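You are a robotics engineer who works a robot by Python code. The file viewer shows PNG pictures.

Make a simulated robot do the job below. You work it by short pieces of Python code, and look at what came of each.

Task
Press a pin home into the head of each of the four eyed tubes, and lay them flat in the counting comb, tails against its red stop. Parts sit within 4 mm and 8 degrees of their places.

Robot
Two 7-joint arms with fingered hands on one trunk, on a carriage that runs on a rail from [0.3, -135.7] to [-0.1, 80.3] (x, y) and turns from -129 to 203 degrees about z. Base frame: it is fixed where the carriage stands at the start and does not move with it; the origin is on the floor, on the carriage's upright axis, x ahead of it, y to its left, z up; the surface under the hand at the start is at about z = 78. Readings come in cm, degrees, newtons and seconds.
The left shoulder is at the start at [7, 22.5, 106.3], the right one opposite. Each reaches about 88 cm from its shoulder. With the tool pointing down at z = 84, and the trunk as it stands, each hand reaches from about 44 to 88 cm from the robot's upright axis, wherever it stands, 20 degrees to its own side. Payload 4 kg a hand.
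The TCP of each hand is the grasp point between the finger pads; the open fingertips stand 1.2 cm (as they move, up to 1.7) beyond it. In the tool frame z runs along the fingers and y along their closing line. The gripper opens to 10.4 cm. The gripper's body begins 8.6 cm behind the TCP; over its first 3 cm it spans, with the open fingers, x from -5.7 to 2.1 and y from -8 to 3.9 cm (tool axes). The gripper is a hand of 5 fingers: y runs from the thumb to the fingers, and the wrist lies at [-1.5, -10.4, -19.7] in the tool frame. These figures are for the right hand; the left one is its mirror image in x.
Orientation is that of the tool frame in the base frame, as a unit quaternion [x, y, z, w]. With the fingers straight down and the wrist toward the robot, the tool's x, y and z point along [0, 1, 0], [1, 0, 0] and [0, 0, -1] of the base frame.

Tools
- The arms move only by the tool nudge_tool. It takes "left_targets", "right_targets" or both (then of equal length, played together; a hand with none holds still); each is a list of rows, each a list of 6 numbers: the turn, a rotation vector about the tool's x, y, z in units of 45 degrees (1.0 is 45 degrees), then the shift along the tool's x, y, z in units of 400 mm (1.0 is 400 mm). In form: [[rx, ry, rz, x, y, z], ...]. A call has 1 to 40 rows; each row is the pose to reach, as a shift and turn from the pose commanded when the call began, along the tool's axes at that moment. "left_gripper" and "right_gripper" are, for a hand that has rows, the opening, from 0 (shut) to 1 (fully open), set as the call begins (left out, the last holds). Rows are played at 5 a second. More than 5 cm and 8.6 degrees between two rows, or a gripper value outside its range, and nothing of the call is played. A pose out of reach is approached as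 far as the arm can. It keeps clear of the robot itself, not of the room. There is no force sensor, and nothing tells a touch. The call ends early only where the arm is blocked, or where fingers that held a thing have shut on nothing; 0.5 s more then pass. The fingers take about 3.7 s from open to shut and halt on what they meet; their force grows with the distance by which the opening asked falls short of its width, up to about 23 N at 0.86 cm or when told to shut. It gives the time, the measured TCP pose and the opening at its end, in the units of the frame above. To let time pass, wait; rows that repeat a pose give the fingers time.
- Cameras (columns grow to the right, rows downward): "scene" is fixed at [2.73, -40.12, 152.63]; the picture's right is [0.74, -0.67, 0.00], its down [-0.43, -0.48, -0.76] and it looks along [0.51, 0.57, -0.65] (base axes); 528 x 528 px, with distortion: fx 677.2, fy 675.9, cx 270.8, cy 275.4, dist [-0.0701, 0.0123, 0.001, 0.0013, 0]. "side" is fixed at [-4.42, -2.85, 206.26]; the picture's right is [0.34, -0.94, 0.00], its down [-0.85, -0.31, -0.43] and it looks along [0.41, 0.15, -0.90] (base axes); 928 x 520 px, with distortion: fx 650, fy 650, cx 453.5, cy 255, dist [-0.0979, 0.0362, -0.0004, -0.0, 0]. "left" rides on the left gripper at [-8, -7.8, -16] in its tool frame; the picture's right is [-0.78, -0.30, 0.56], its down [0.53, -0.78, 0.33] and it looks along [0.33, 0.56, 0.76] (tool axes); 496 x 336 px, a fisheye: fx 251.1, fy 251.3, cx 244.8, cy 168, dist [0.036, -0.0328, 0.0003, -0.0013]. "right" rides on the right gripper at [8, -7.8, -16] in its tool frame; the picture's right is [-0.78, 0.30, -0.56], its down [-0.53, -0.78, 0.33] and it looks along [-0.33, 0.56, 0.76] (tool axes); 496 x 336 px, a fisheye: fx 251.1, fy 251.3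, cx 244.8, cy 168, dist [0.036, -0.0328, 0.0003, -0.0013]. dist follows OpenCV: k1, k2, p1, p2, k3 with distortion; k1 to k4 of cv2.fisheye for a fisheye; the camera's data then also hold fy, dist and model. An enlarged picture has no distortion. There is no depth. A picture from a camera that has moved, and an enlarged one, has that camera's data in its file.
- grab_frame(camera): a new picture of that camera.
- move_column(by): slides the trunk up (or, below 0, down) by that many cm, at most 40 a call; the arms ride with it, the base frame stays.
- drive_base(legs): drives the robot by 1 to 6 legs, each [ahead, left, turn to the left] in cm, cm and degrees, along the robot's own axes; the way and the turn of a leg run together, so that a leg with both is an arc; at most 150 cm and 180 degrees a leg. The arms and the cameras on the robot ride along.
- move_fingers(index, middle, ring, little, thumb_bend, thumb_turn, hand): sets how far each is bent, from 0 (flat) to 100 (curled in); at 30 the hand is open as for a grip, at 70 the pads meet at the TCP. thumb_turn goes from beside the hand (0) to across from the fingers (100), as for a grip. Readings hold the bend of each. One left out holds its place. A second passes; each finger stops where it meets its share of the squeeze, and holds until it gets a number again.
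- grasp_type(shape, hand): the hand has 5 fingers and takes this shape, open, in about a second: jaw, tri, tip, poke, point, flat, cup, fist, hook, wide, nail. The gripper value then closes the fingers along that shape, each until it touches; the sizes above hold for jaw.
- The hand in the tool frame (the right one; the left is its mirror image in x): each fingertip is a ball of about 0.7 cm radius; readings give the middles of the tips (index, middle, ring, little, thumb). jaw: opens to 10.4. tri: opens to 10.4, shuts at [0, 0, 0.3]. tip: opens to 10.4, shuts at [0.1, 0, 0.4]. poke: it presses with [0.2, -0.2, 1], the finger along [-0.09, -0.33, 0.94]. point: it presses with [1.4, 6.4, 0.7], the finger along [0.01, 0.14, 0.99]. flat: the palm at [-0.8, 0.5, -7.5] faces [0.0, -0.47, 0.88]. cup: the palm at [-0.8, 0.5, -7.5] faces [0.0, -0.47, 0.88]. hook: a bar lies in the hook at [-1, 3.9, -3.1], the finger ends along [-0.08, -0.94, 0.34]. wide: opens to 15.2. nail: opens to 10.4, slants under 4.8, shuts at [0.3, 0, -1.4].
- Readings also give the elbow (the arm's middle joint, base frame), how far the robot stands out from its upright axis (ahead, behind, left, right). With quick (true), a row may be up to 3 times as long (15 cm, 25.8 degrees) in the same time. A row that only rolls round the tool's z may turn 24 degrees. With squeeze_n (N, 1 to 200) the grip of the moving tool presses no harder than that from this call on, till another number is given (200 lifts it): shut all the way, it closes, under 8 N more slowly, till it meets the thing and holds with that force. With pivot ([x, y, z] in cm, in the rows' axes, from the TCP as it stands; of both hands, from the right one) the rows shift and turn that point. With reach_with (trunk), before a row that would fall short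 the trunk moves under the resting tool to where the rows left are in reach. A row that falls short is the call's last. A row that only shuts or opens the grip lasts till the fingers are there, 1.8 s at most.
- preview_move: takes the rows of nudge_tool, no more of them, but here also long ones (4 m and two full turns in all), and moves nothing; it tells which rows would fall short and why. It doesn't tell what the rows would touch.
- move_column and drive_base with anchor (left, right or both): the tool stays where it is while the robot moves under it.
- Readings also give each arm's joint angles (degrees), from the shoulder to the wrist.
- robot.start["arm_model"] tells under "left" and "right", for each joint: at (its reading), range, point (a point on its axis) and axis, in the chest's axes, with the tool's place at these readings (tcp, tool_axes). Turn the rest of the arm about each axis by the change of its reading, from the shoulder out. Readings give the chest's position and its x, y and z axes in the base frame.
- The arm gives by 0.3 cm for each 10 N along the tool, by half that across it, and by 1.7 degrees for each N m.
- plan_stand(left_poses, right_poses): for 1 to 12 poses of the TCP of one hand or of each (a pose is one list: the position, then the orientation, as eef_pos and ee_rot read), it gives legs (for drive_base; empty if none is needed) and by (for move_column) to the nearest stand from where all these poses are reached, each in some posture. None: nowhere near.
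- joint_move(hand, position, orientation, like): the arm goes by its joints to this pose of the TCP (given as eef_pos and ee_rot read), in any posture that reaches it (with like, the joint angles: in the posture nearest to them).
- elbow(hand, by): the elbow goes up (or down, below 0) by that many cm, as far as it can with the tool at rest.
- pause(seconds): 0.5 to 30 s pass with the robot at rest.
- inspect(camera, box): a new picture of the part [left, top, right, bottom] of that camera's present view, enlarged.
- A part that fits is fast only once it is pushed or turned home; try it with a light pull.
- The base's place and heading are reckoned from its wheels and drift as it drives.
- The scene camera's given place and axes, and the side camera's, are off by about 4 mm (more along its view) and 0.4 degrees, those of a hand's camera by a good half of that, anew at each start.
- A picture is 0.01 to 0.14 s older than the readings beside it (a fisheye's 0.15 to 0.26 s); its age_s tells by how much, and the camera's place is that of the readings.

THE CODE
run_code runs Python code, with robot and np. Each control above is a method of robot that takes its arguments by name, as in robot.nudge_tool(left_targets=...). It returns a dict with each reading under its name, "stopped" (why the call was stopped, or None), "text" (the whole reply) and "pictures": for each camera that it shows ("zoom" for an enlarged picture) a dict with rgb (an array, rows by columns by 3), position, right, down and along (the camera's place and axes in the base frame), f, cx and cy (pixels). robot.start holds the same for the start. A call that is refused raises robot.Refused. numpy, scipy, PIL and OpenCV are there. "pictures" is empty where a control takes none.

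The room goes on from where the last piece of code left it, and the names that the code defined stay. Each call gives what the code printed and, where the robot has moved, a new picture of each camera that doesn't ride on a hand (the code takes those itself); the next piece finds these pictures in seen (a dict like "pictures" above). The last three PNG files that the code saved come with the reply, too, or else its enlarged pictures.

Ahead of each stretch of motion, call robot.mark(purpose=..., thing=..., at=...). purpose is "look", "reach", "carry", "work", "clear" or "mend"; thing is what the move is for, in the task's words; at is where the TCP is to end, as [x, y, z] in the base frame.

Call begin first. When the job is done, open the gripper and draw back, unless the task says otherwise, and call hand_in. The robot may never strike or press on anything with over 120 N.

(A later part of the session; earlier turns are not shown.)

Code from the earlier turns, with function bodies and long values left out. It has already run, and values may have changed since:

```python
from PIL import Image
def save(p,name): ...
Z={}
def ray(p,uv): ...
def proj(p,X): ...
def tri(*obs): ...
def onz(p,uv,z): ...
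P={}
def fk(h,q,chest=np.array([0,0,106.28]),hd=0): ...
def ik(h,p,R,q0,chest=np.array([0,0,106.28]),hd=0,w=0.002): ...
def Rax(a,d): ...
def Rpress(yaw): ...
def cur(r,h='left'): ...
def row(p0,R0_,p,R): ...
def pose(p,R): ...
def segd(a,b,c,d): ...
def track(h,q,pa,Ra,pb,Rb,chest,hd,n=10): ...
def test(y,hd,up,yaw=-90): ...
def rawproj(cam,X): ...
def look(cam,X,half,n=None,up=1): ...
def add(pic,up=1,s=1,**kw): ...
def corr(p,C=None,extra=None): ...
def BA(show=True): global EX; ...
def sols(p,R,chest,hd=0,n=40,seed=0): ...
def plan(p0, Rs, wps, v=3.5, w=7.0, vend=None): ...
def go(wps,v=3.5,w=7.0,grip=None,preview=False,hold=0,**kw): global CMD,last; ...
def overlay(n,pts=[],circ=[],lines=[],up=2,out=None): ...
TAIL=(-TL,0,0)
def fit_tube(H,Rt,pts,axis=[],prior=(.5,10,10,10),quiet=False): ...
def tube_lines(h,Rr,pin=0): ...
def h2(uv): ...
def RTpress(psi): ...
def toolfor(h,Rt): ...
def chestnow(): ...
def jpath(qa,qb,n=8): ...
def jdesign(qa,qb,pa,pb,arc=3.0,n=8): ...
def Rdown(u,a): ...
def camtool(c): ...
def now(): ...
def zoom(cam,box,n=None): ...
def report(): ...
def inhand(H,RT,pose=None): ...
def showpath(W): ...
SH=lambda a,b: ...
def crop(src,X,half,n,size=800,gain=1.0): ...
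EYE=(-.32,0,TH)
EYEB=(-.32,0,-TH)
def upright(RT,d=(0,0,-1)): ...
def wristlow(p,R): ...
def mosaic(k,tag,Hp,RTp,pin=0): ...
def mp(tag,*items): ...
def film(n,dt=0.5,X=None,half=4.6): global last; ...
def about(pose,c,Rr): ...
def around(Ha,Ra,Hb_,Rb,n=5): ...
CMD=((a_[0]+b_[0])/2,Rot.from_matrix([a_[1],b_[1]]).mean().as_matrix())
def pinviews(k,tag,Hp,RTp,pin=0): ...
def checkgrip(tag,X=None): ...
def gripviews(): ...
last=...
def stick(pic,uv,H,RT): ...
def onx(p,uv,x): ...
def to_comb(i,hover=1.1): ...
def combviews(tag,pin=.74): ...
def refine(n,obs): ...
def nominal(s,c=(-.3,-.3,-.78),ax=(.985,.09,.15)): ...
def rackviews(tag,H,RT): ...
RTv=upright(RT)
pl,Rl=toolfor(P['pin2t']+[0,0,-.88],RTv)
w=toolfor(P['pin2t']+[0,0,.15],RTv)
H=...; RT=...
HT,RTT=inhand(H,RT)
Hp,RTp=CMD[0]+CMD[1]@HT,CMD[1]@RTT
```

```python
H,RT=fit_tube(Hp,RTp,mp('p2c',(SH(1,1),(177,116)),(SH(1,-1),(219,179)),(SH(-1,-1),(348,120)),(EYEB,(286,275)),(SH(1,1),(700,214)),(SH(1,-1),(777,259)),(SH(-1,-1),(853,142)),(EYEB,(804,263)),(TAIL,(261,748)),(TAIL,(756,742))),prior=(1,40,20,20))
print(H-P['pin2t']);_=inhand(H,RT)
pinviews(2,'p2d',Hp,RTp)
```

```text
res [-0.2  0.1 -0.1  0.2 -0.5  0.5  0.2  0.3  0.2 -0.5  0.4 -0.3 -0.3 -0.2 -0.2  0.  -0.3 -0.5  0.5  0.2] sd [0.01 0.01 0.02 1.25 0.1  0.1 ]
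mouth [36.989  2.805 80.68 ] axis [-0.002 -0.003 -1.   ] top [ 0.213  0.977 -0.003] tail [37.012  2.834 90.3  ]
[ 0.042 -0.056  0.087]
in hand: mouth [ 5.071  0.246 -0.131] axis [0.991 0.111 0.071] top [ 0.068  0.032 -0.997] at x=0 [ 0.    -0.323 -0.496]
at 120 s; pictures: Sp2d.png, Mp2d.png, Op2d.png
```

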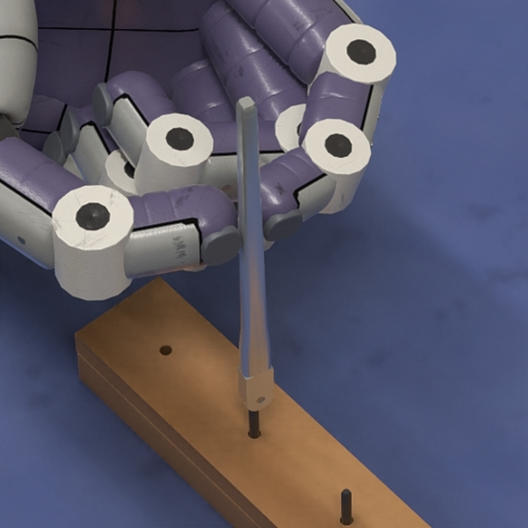

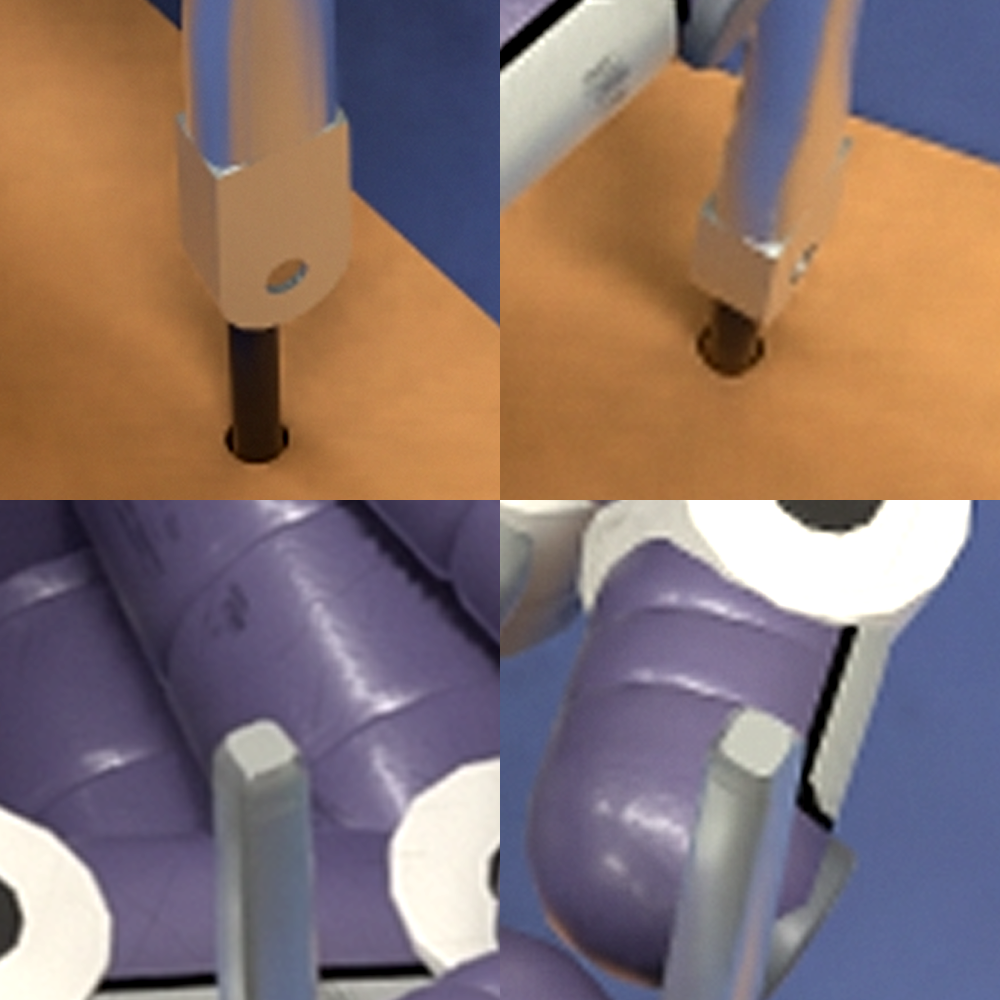

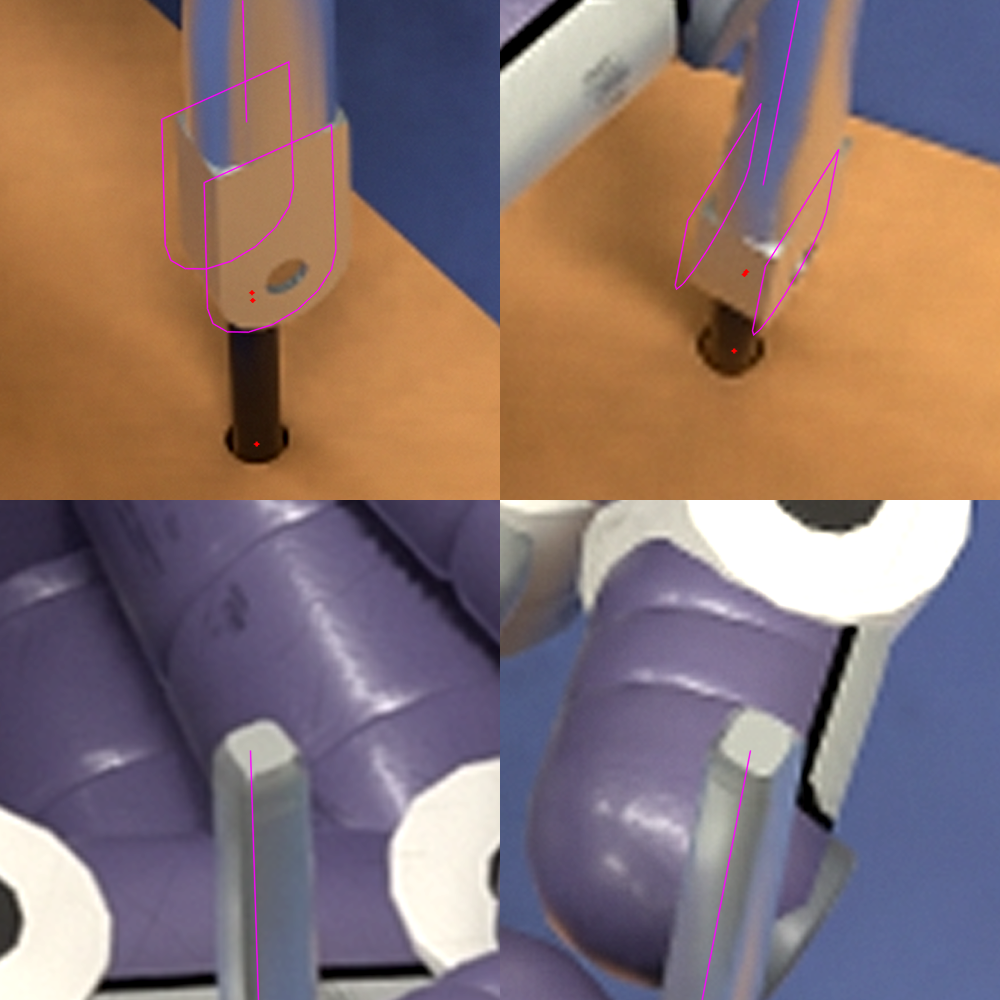

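```python
HT,RTT=inhand(H,RT)
go([(CMD[0]+[-.03,.05,-.04],CMD[1])],v=.4,hold=2)
Hp,RTp=CMD[0]+CMD[1]@HT,CMD[1]@RTT
pinviews(2,'p2e',Hp,RTp)
```

```text
in hand: mouth [ 5.071  0.246 -0.131] axis [0.991 0.111 0.071] top [ 0.068  0.032 -0.997] at x=0 [ 0.    -0.323 -0.496]
t 121.1 stopped None pos [37.094  2.182 85.746] err [-0.099 -0.145  0.06 ] [-0.09  0.14 -0.04] w 0.02
  q [64.2, 67.9, -123.3, 109.1, 47.9, 40.2, 95.2] elb [19.39, 41.24, 110.98] chest z 118.14 tips [[-0.46, 0.22, -1.55], [0.8, -0.23, -5.68], [-0.39, -1.12, -1.44]]
at 121 s; pictures: scene, side, Sp2e.png, Mp2e.png, Op2e.png
```

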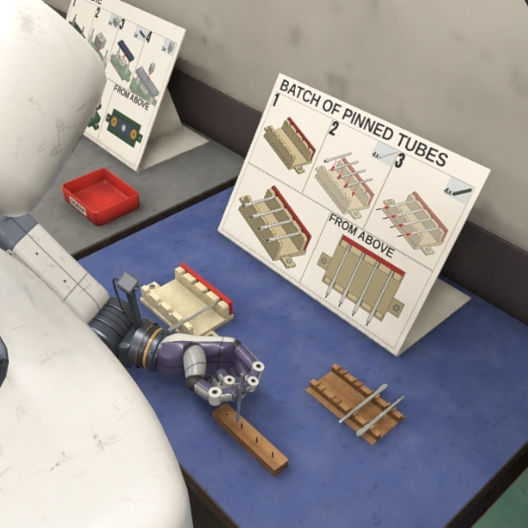

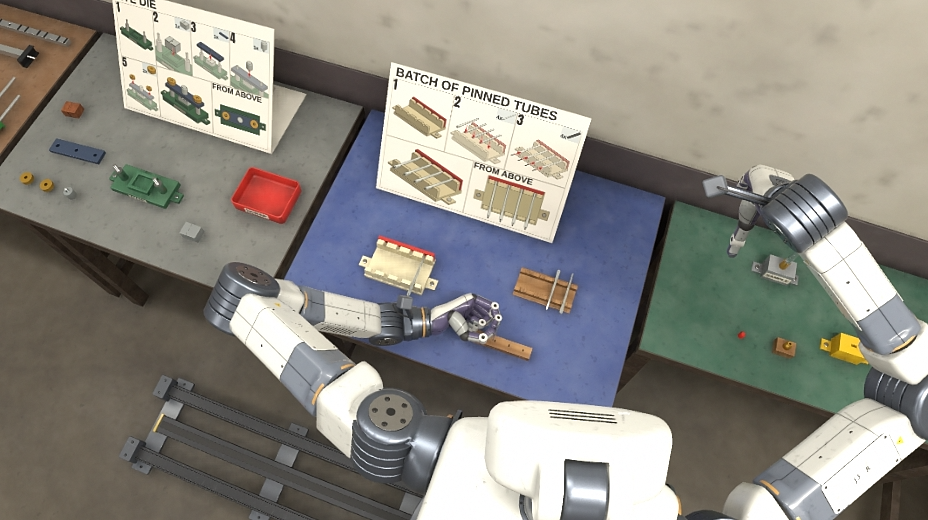

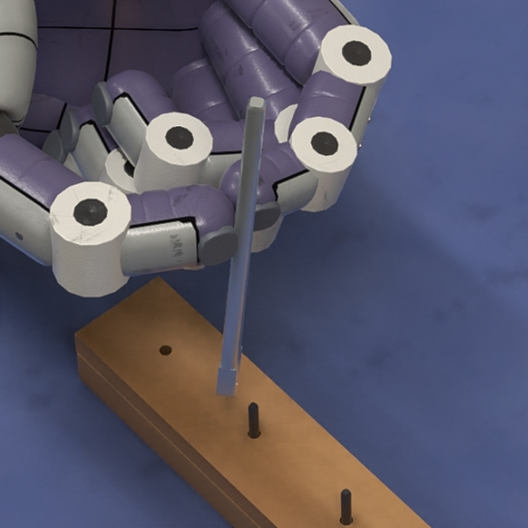

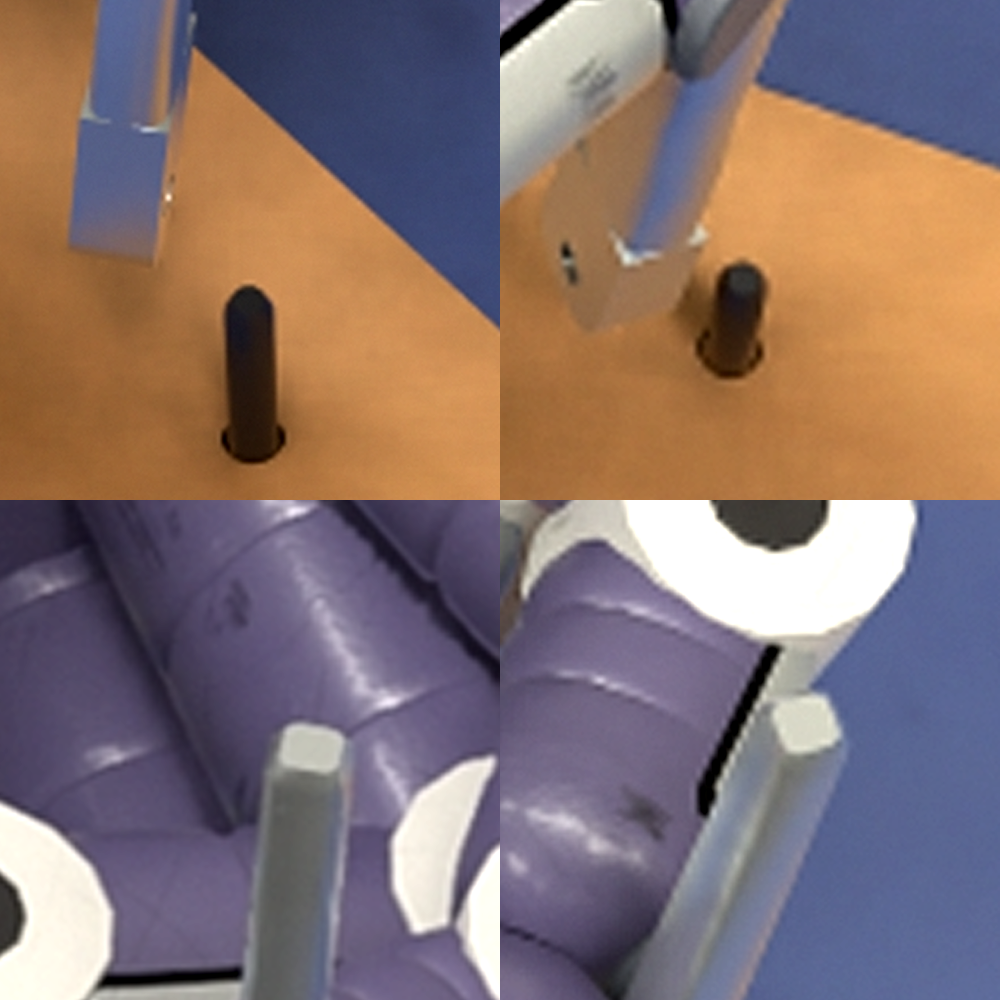

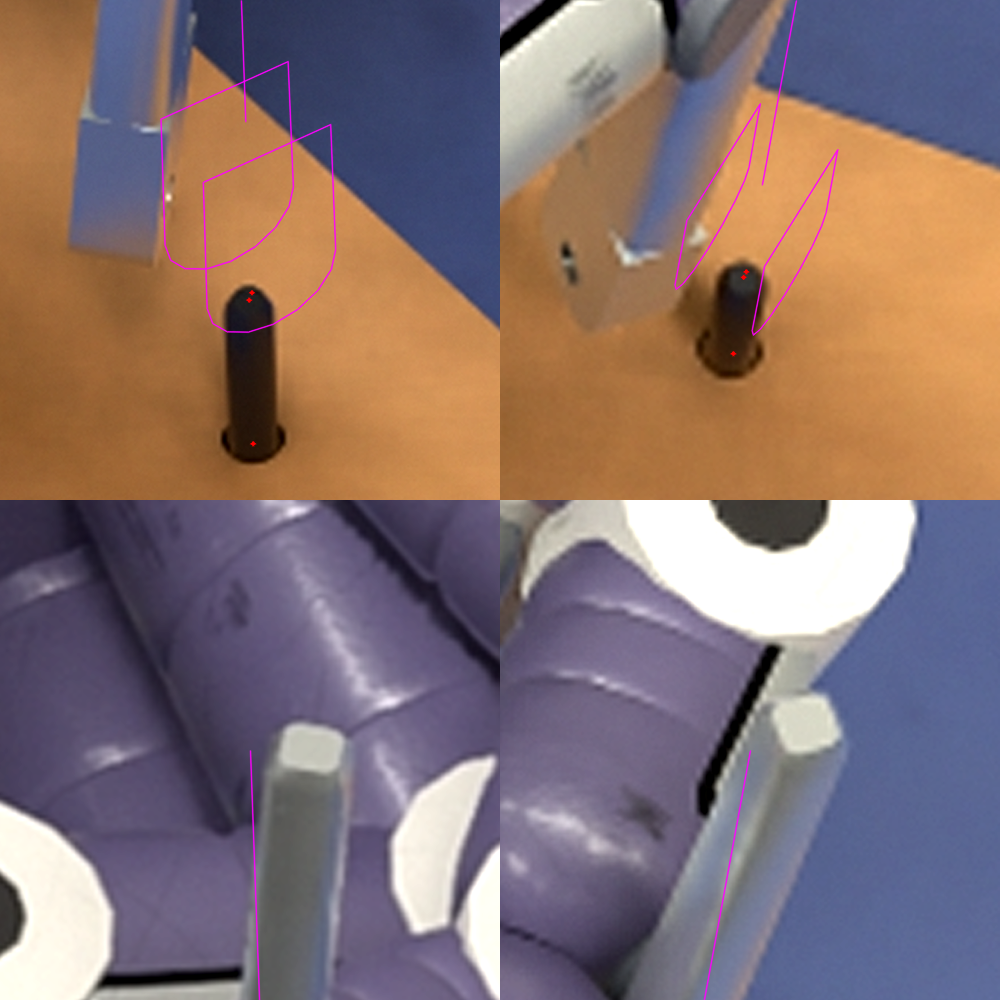

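```python
H,RT=fit_tube(Hp,RTp@Rax('x',-50),mp('p2e',(SH(1,1),(79,118)),(SH(1,-1),(166,131)),(SH(-1,-1),(195,17)),(EYEB,(169,196)),(SH(1,1),(624,266)),(SH(1,-1),(708,238)),(EYE,(569,262)),(TAIL,(311,747)),(TAIL,(806,724))),prior=(1,40,20,20))
print(H-P['pin2t']);_=inhand(H,RT)
go([(CMD[0]+[0,0,.12],CMD[1])],v=.4,hold=1)
Hp,RTp=CMD[0]+CMD[1]@HT,CMD[1]@RTT
pinviews(2,'p2f',Hp,RTp)
```

```text
res [-0.2 -0.3  0.1  0.6 -0.3  0.2 -0.4 -0.   0.1 -0.9  0.1 -0.2  0.3  0.3 -0.1  0.   0.1 -0. ] sd [0.01 0.01 0.02 1.39 0.1  0.12]
mouth [36.698  3.446 80.729] axis [-0.048  0.079 -0.996] top [-0.625  0.775  0.092] tail [37.164  2.686 90.308]
[-0.249  0.585  0.137]
in hand: mouth [ 5.06  -0.126 -0.667] axis [ 0.999  0.051 -0.001] top [ 0.038 -0.761 -0.648] at x=0 [ 0.    -0.384 -0.664]
t 121.8 stopped None pos [37.29   2.179 85.917] err [ 0.097 -0.147  0.111] [-0.1   0.06 -0.03] w 0.02
  q [64.4, 68.1, -123.3, 109.5, 47.8, 39.9, 95.4] elb [19.36, 41.38, 110.92] chest z 118.14 tips [[-0.54, 0.36, -1.48], [0.8, -0.23, -5.68], [-0.29, -1.04, -1.44]]
at 122 s; pictures: scene, side, Sp2f.png, Mp2f.png, Op2f.png
```

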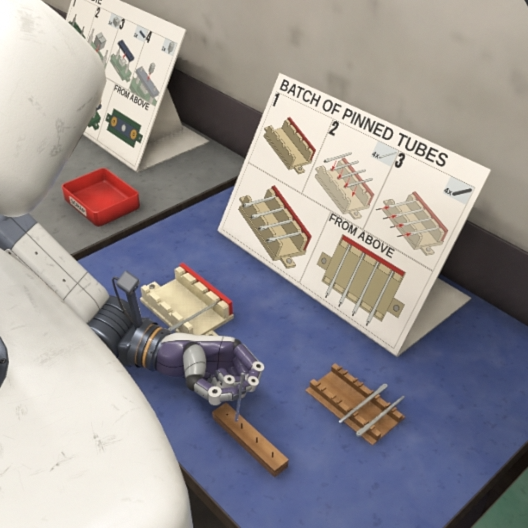

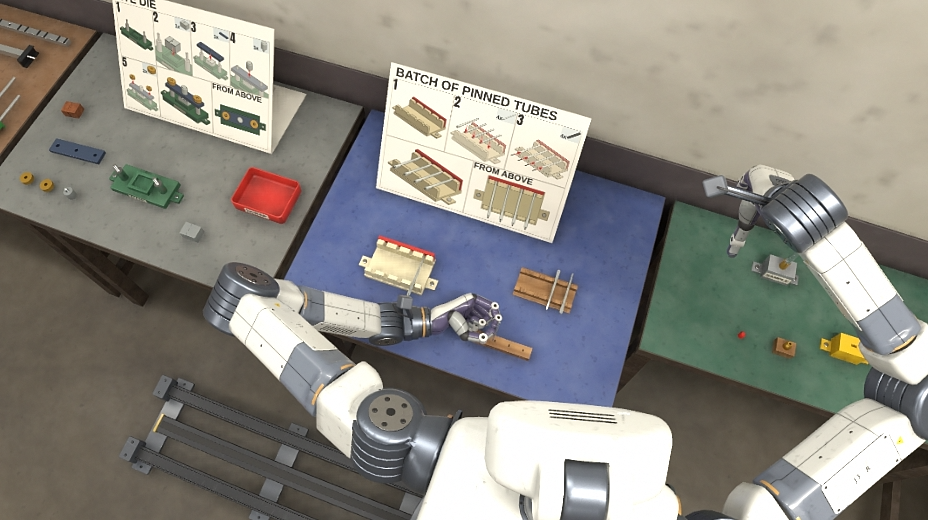

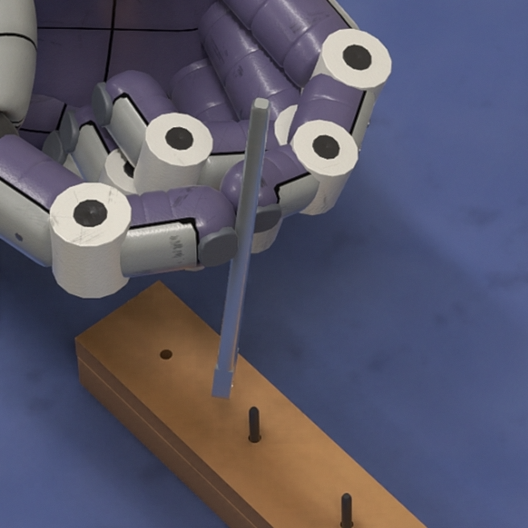

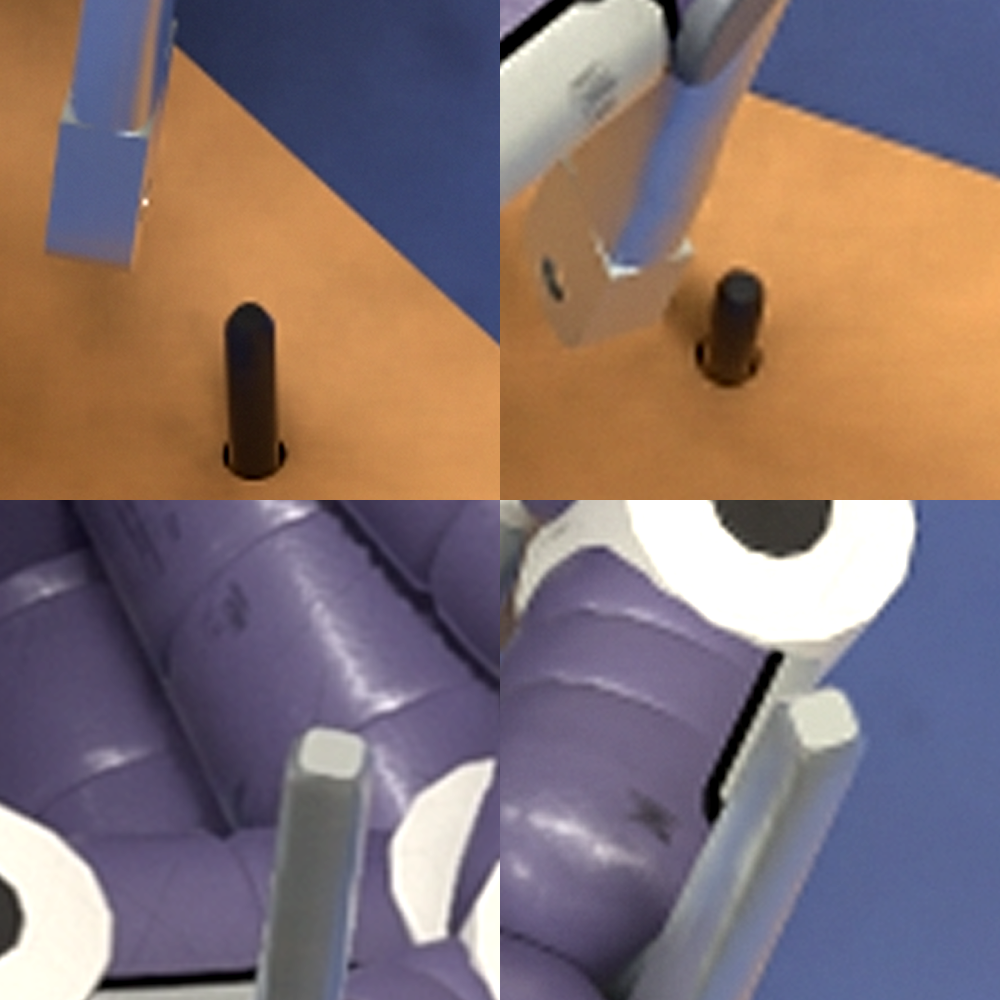

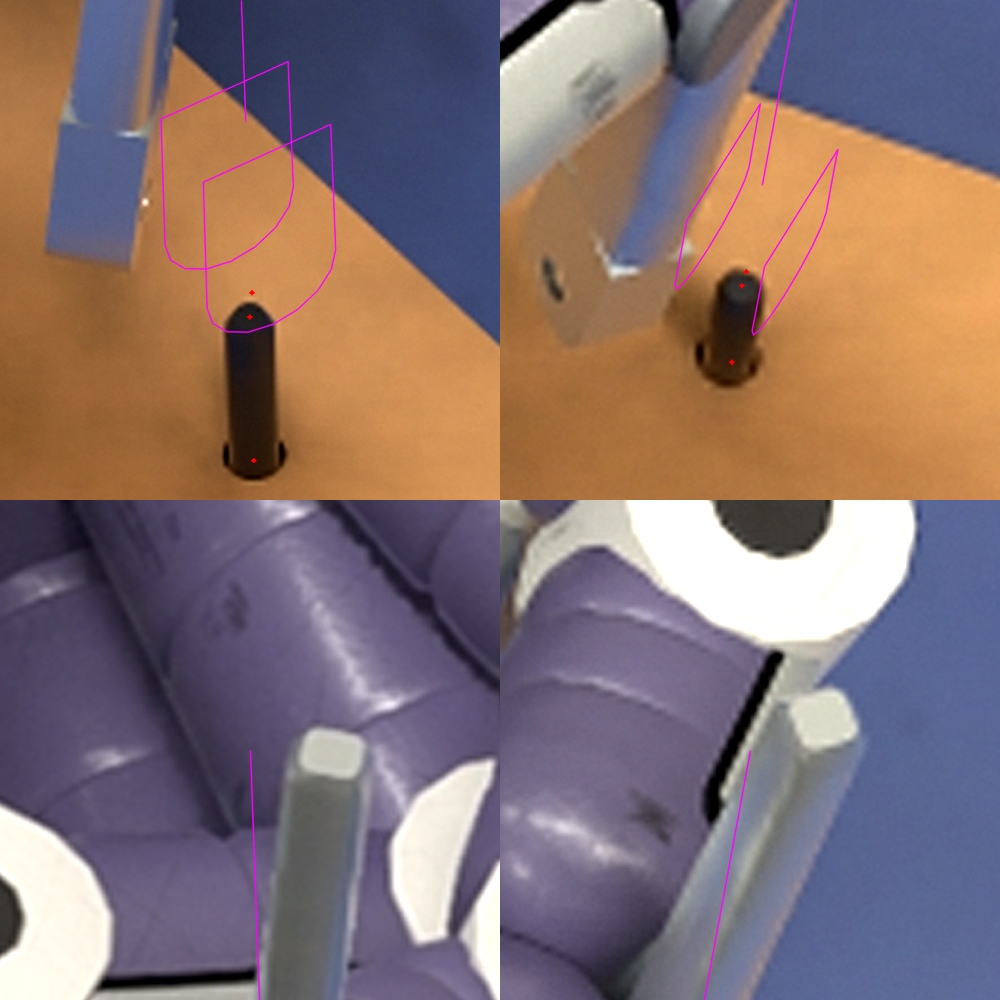

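View /tmp/film.png

```text
The path /tmp/film.png does not exist. Please provide a valid path.
```

```python
H,RT=fit_tube(Hp,RTp@Rax('x',-50),mp('p2f',(SH(1,1),(60,123)),(SH(1,-1),(146,137)),(SH(-1,-1),(177,22)),(EYEB,(146,198)),(SH(1,1),(611,278)),(SH(1,-1),(694,252)),(EYE,(553,278)),(TAIL,(332,754)),(TAIL,(825,718))),prior=(1,40,20,20))
print(H-P['pin2t']);_=inhand(H,RT)
import os;print(os.getcwd())
Image.open('film.png').save('film_old.png')
```

```text
res [-0.2 -0.5  0.4  0.4 -0.5  0.3 -0.4  0.7  0.  -0.7  0.1 -0.4  0.1  0.  -0.1 -0.3  0.2  0.3] sd [0.01 0.01 0.02 1.39 0.1  0.13]
mouth [36.602  3.499 80.85 ] axis [-0.064  0.092 -0.994] top [-0.625  0.773  0.112] tail [37.222  2.613 90.409]
[-0.345  0.638  0.257]
in hand: mouth [ 5.074 -0.229 -0.7  ] axis [ 0.999  0.033 -0.01 ] top [ 0.018 -0.763 -0.646] at x=0 [ 0.    -0.395 -0.647]
/workdir/runs/start0
at 122 s; pictures: film_old.png
```

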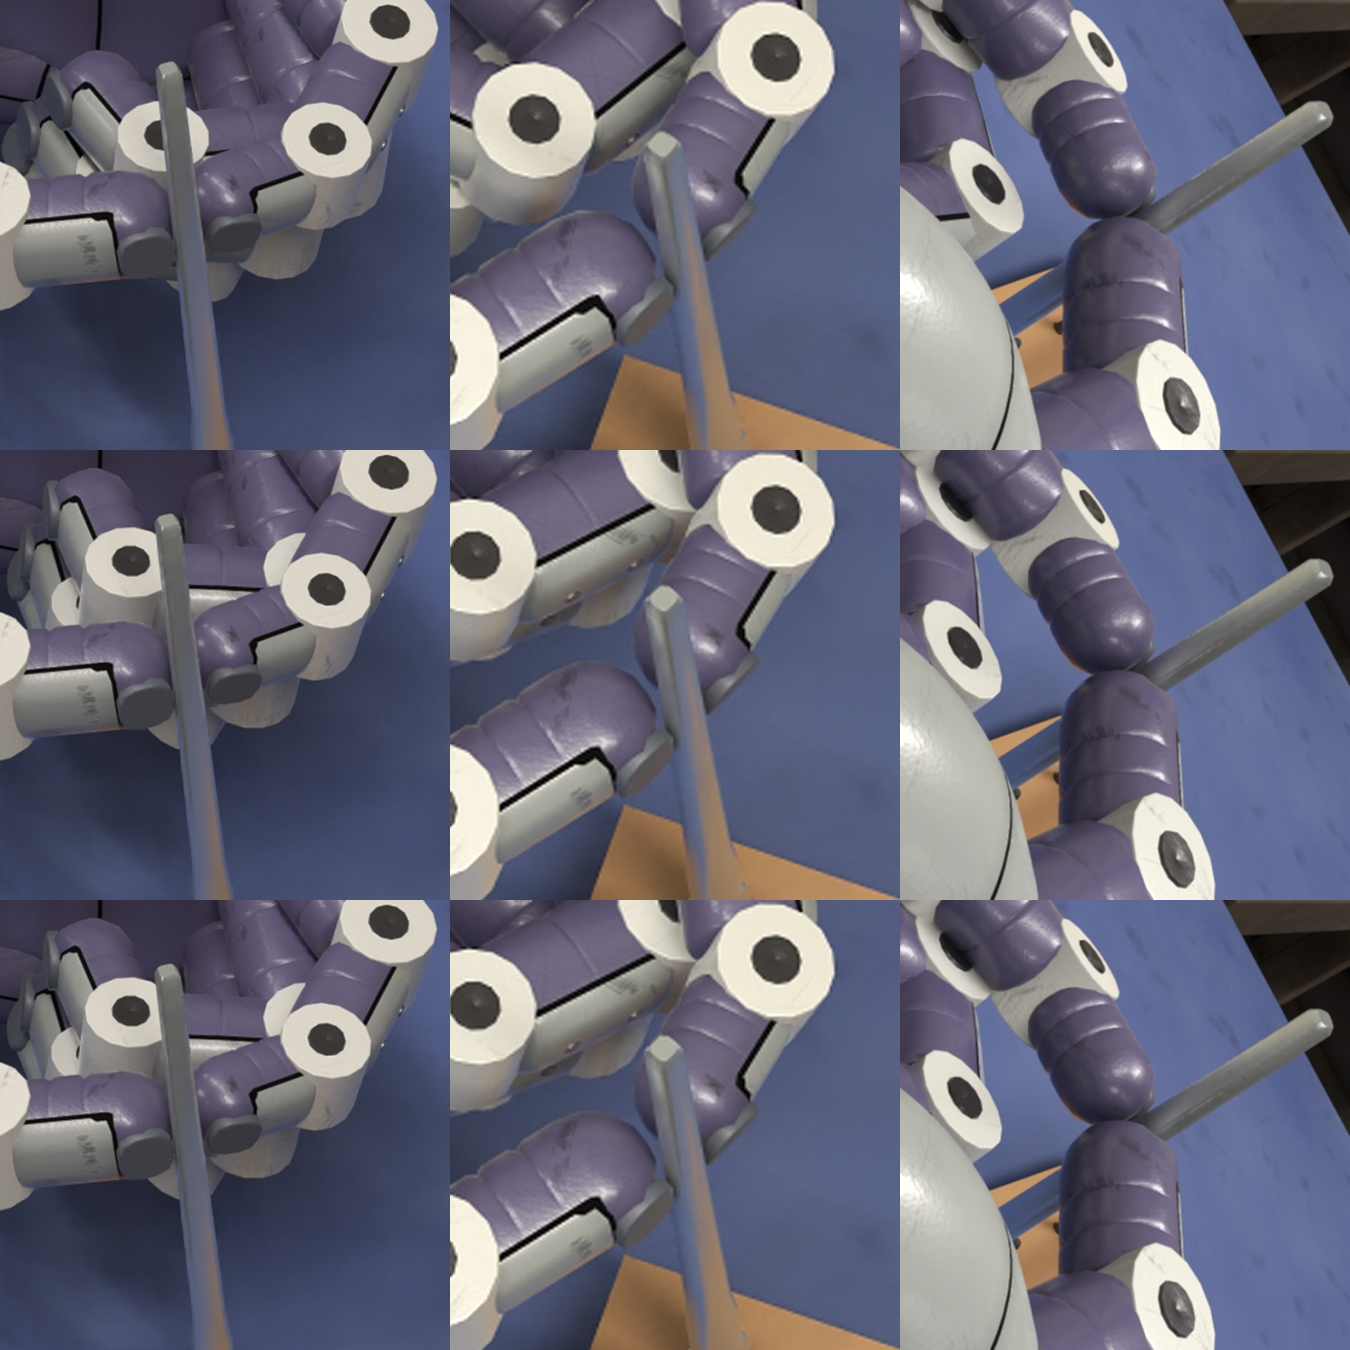

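```python
def film2(n,X,dt=.5):
    global last
    ims=[]
    for i in range(n):
        last=robot.pause(seconds=dt);print(last['t'],last['left_fingertips'][0],last['left_fingertips'][4])
        a=look('scene',X+[0,0,4.6],4.6)['rgb'][:,130:400]
        Z['tmpD']=look('side',X+[0,0,3],3);b=crop('tmpD',X+[0,0,3],1.5,'tmpC',270)['rgb'];os.remove('tmpC.png')
        ims.append(np.vstack([a,b]))
    Image.fromarray(np.hstack(ims)).save('film.png')
film2(4,P['pin2t'])
```

```text
122.3 [-0.54, 0.36, -1.48] [-0.29, -1.04, -1.44]
122.8 [-0.54, 0.36, -1.48] [-0.29, -1.04, -1.44]
123.3 [-0.54, 0.36, -1.48] [-0.29, -1.04, -1.44]
123.8 [-0.54, 0.36, -1.48] [-0.29, -1.04, -1.44]
at 124 s; pictures: scene, side, film.png
```

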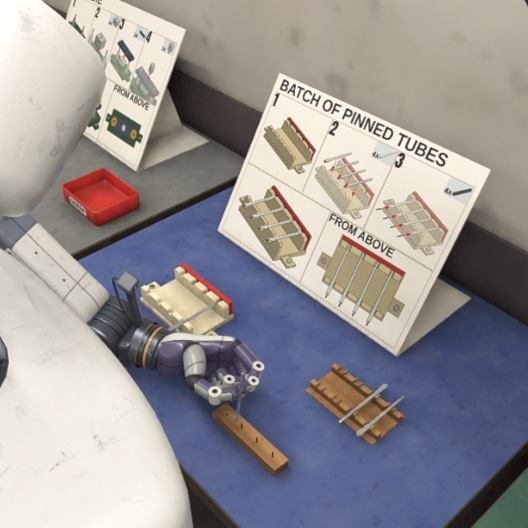

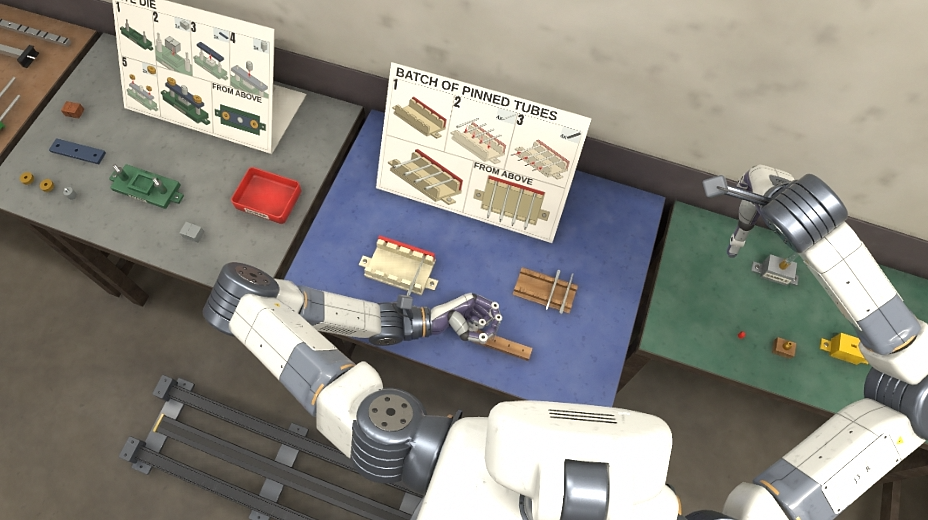

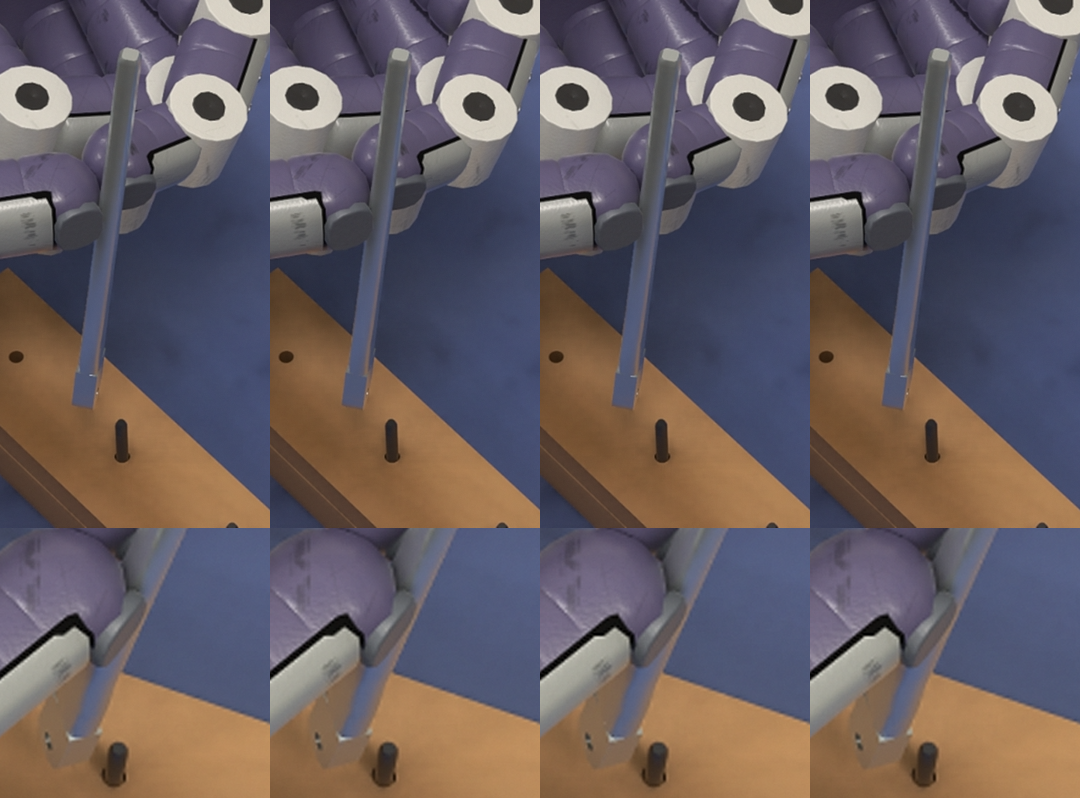

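```python
pinviews(2,'p2g',H,RT)
ht0,rt0=HT,RTT
HT,RTT=inhand(H,RT)
for dpsi in (0,-8,-15):
  for tilt in (0,2):
    RTv=Rax('z',dpsi)@upright(RT,(0,np.sin(np.radians(tilt)),-1))
    pl,Rl=toolfor(P['pin2t']+[0,0,-.88],RTv)
    print(dpsi,tilt,'palm',pl+Rl@[5.8,2,-9],pl+Rl@[5.8,0,-8],'little',pl+Rl@[5.0,.7,-4.6],wristlow(pl,Rl)[::3])
HT,RTT=ht0,rt0
```

```text
in hand: mouth [ 5.074 -0.229 -0.7  ] axis [ 0.999  0.033 -0.01 ] top [ 0.018 -0.763 -0.646] at x=0 [ 0.    -0.395 -0.647]
0 0 palm [40.664 10.593 78.828] [38.514  9.985 78.903] little [38.592  6.518 79.716] (array([  59.,   64., -122.,  104.,   49.,   50.,   92.]), np.float64(79.59428776945252))
0 2 palm [40.673 10.615 79.098] [38.522 10.007 79.152] little [38.596  6.513 79.843] (array([  60.,   65., -122.,  105.,   49.,   47.,   92.]), np.float64(80.3001958425799))
-8 0 palm [41.704 10.    78.828] [39.49   9.698 78.903] little [39.084  6.253 79.716] (array([  64.,   61., -126.,   99.,   40.,   53.,  102.]), np.float64(78.94922848336499))
-8 2 palm [41.716 10.02  79.098] [39.501  9.719 79.152] little [39.088  6.248 79.843] (array([  65.,   62., -126.,  101.,   40.,   50.,  101.]), np.float64(79.63778199548373))
-15 0 palm [42.539  9.367 78.828] [40.304  9.337 78.903] little [39.482  5.967 79.716] (array([  68.,   58., -129.,   95.,   34.,   57.,  108.]), np.float64(78.5747865414718))
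-15 2 palm [42.553  9.386 79.098] [40.318  9.356 79.152] little [39.485  5.962 79.843] (array([  69.,   59., -129.,   97.,   34.,   54.,  108.]), np.float64(79.26312482079318))
at 124 s; pictures: Sp2g.png, Mp2g.png, Op2g.png
```

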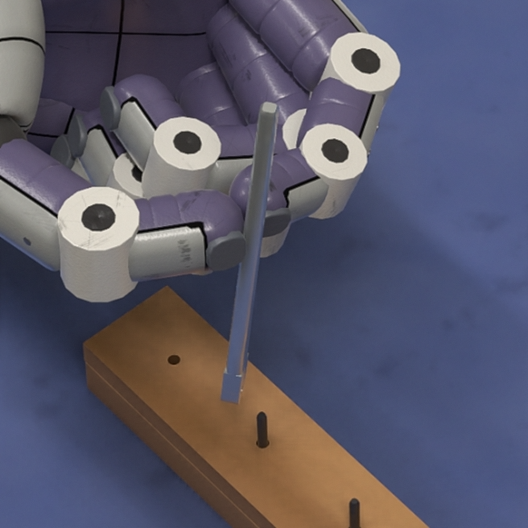

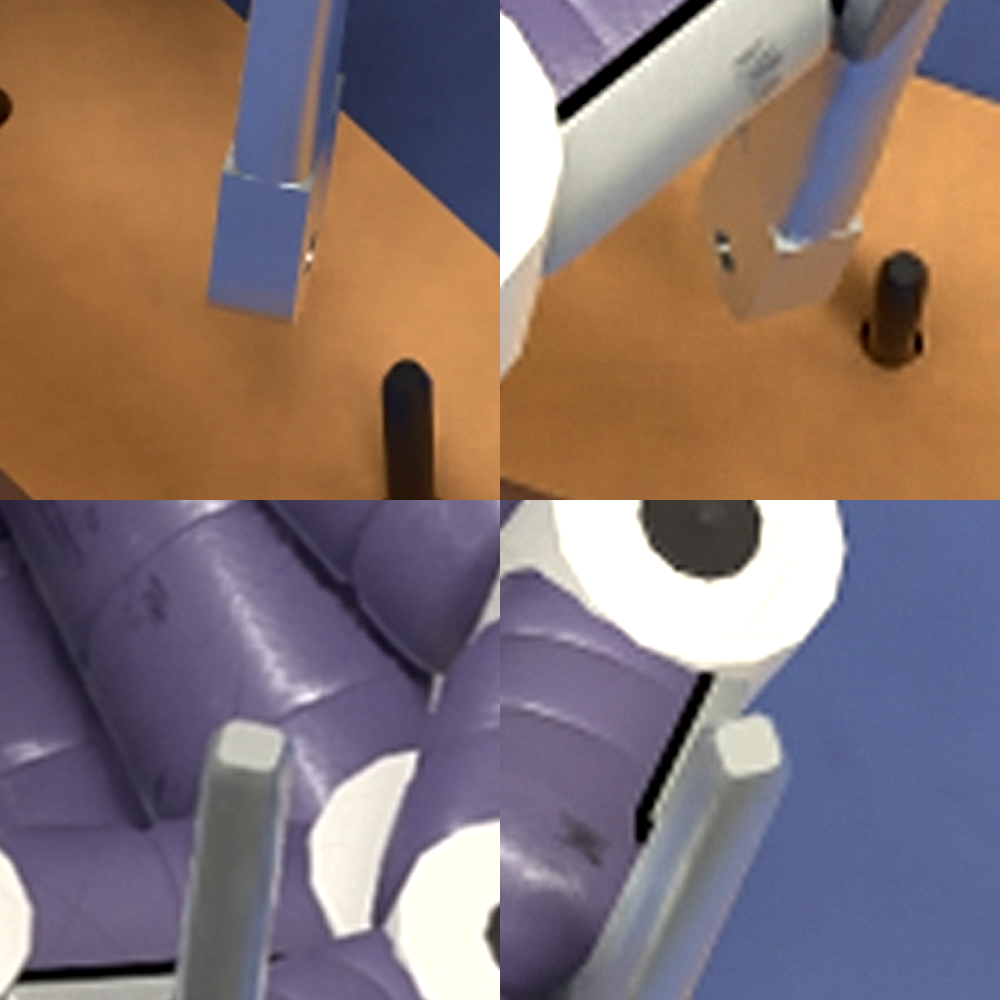

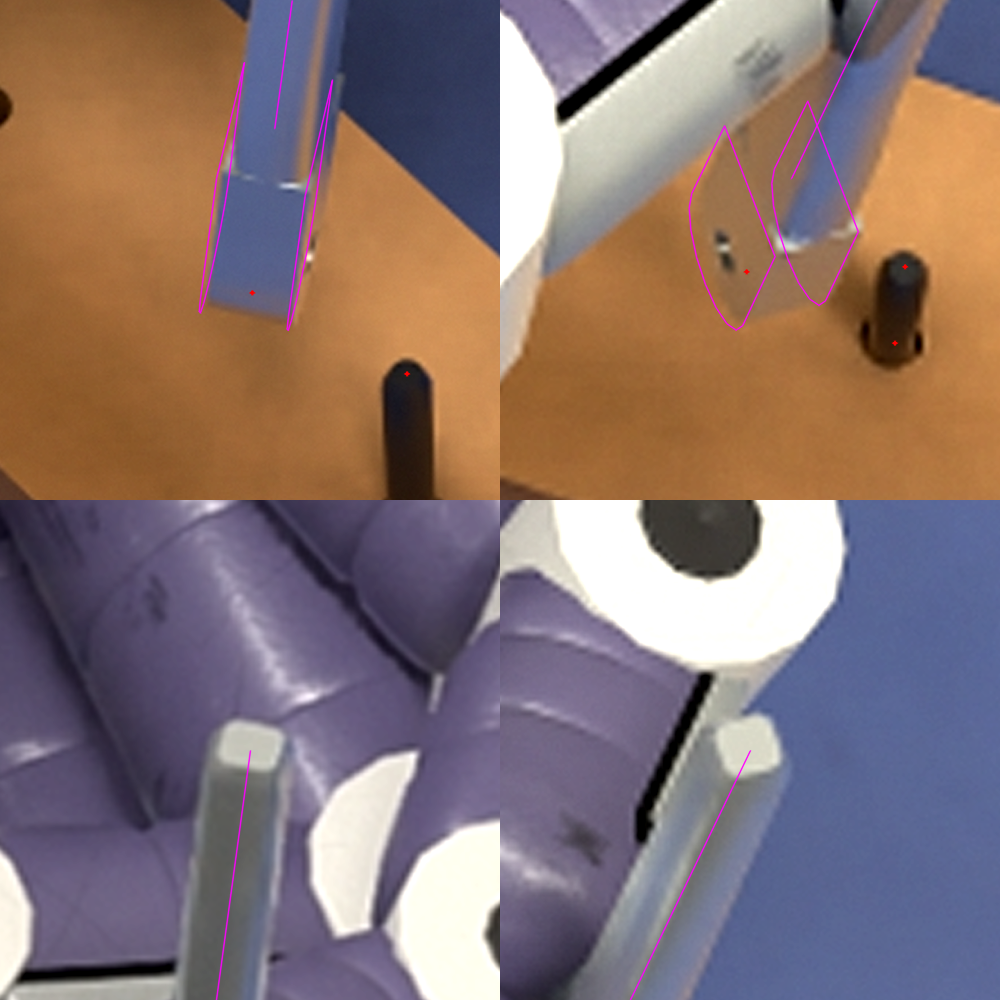

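```python
H,RT=fit_tube(H,RT,mp('p2g',(SH(1,1),(222,173)),(SH(1,-1),(309,189)),(SH(-1,-1),(343,74)),(EYEB,(311,252)),(SH(1,1),(777,252)),(SH(1,-1),(862,231)),(EYE,(725,252)),(TAIL,(251,747)),(TAIL,(747,747))),prior=(1,40,20,20))
HT,RTT=inhand(H,RT)
RTv=upright(RT,(0,np.sin(np.radians(1)),-1))
robot.mark(purpose='mend',thing='second eyed tube over its pin',at=[float(x) for x in toolfor(P['pin2t']+[0,0,.14],RTv)[0]])
go([toolfor(P['pin2t']+[0,0,.14],RTv)],v=.4,w=2.5,hold=2)
Hp,RTp=CMD[0]+CMD[1]@HT,CMD[1]@RTT
pinviews(2,'p2h',Hp,RTp)
```

```text
res [-0.1 -0.4  0.1  0.6 -0.4  0.7 -0.4  0.6  0.3 -0.6  0.2 -0.9 -0.4 -0.1 -0.5 -0.5  0.6  0.2] sd [0.01 0.01 0.02 1.39 0.1  0.11]
mouth [36.632  3.475 80.878] axis [-0.061  0.089 -0.994] top [-0.598  0.794  0.108] tail [37.219  2.617 90.442]
in hand: mouth [ 5.041 -0.199 -0.684] axis [ 0.999  0.036 -0.008] top [ 0.021 -0.74  -0.672] at x=0 [ 0.    -0.383 -0.643]
t 125.3 stopped None pos [37.125  1.972 85.82 ] err [-0.077 -0.098  0.064] [ 0.27 -0.08 -0.16] w 0.02
  q [60.8, 65.8, -121.8, 106.3, 48.6, 46.5, 92.3] elb [19.89, 40.94, 109.77] chest z 118.14 tips [[-0.54, 0.36, -1.48], [0.8, -0.23, -5.68], [-0.29, -1.04, -1.44]]
at 125 s; pictures: scene, side, Sp2h.png, Mp2h.png, Op2h.png
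```

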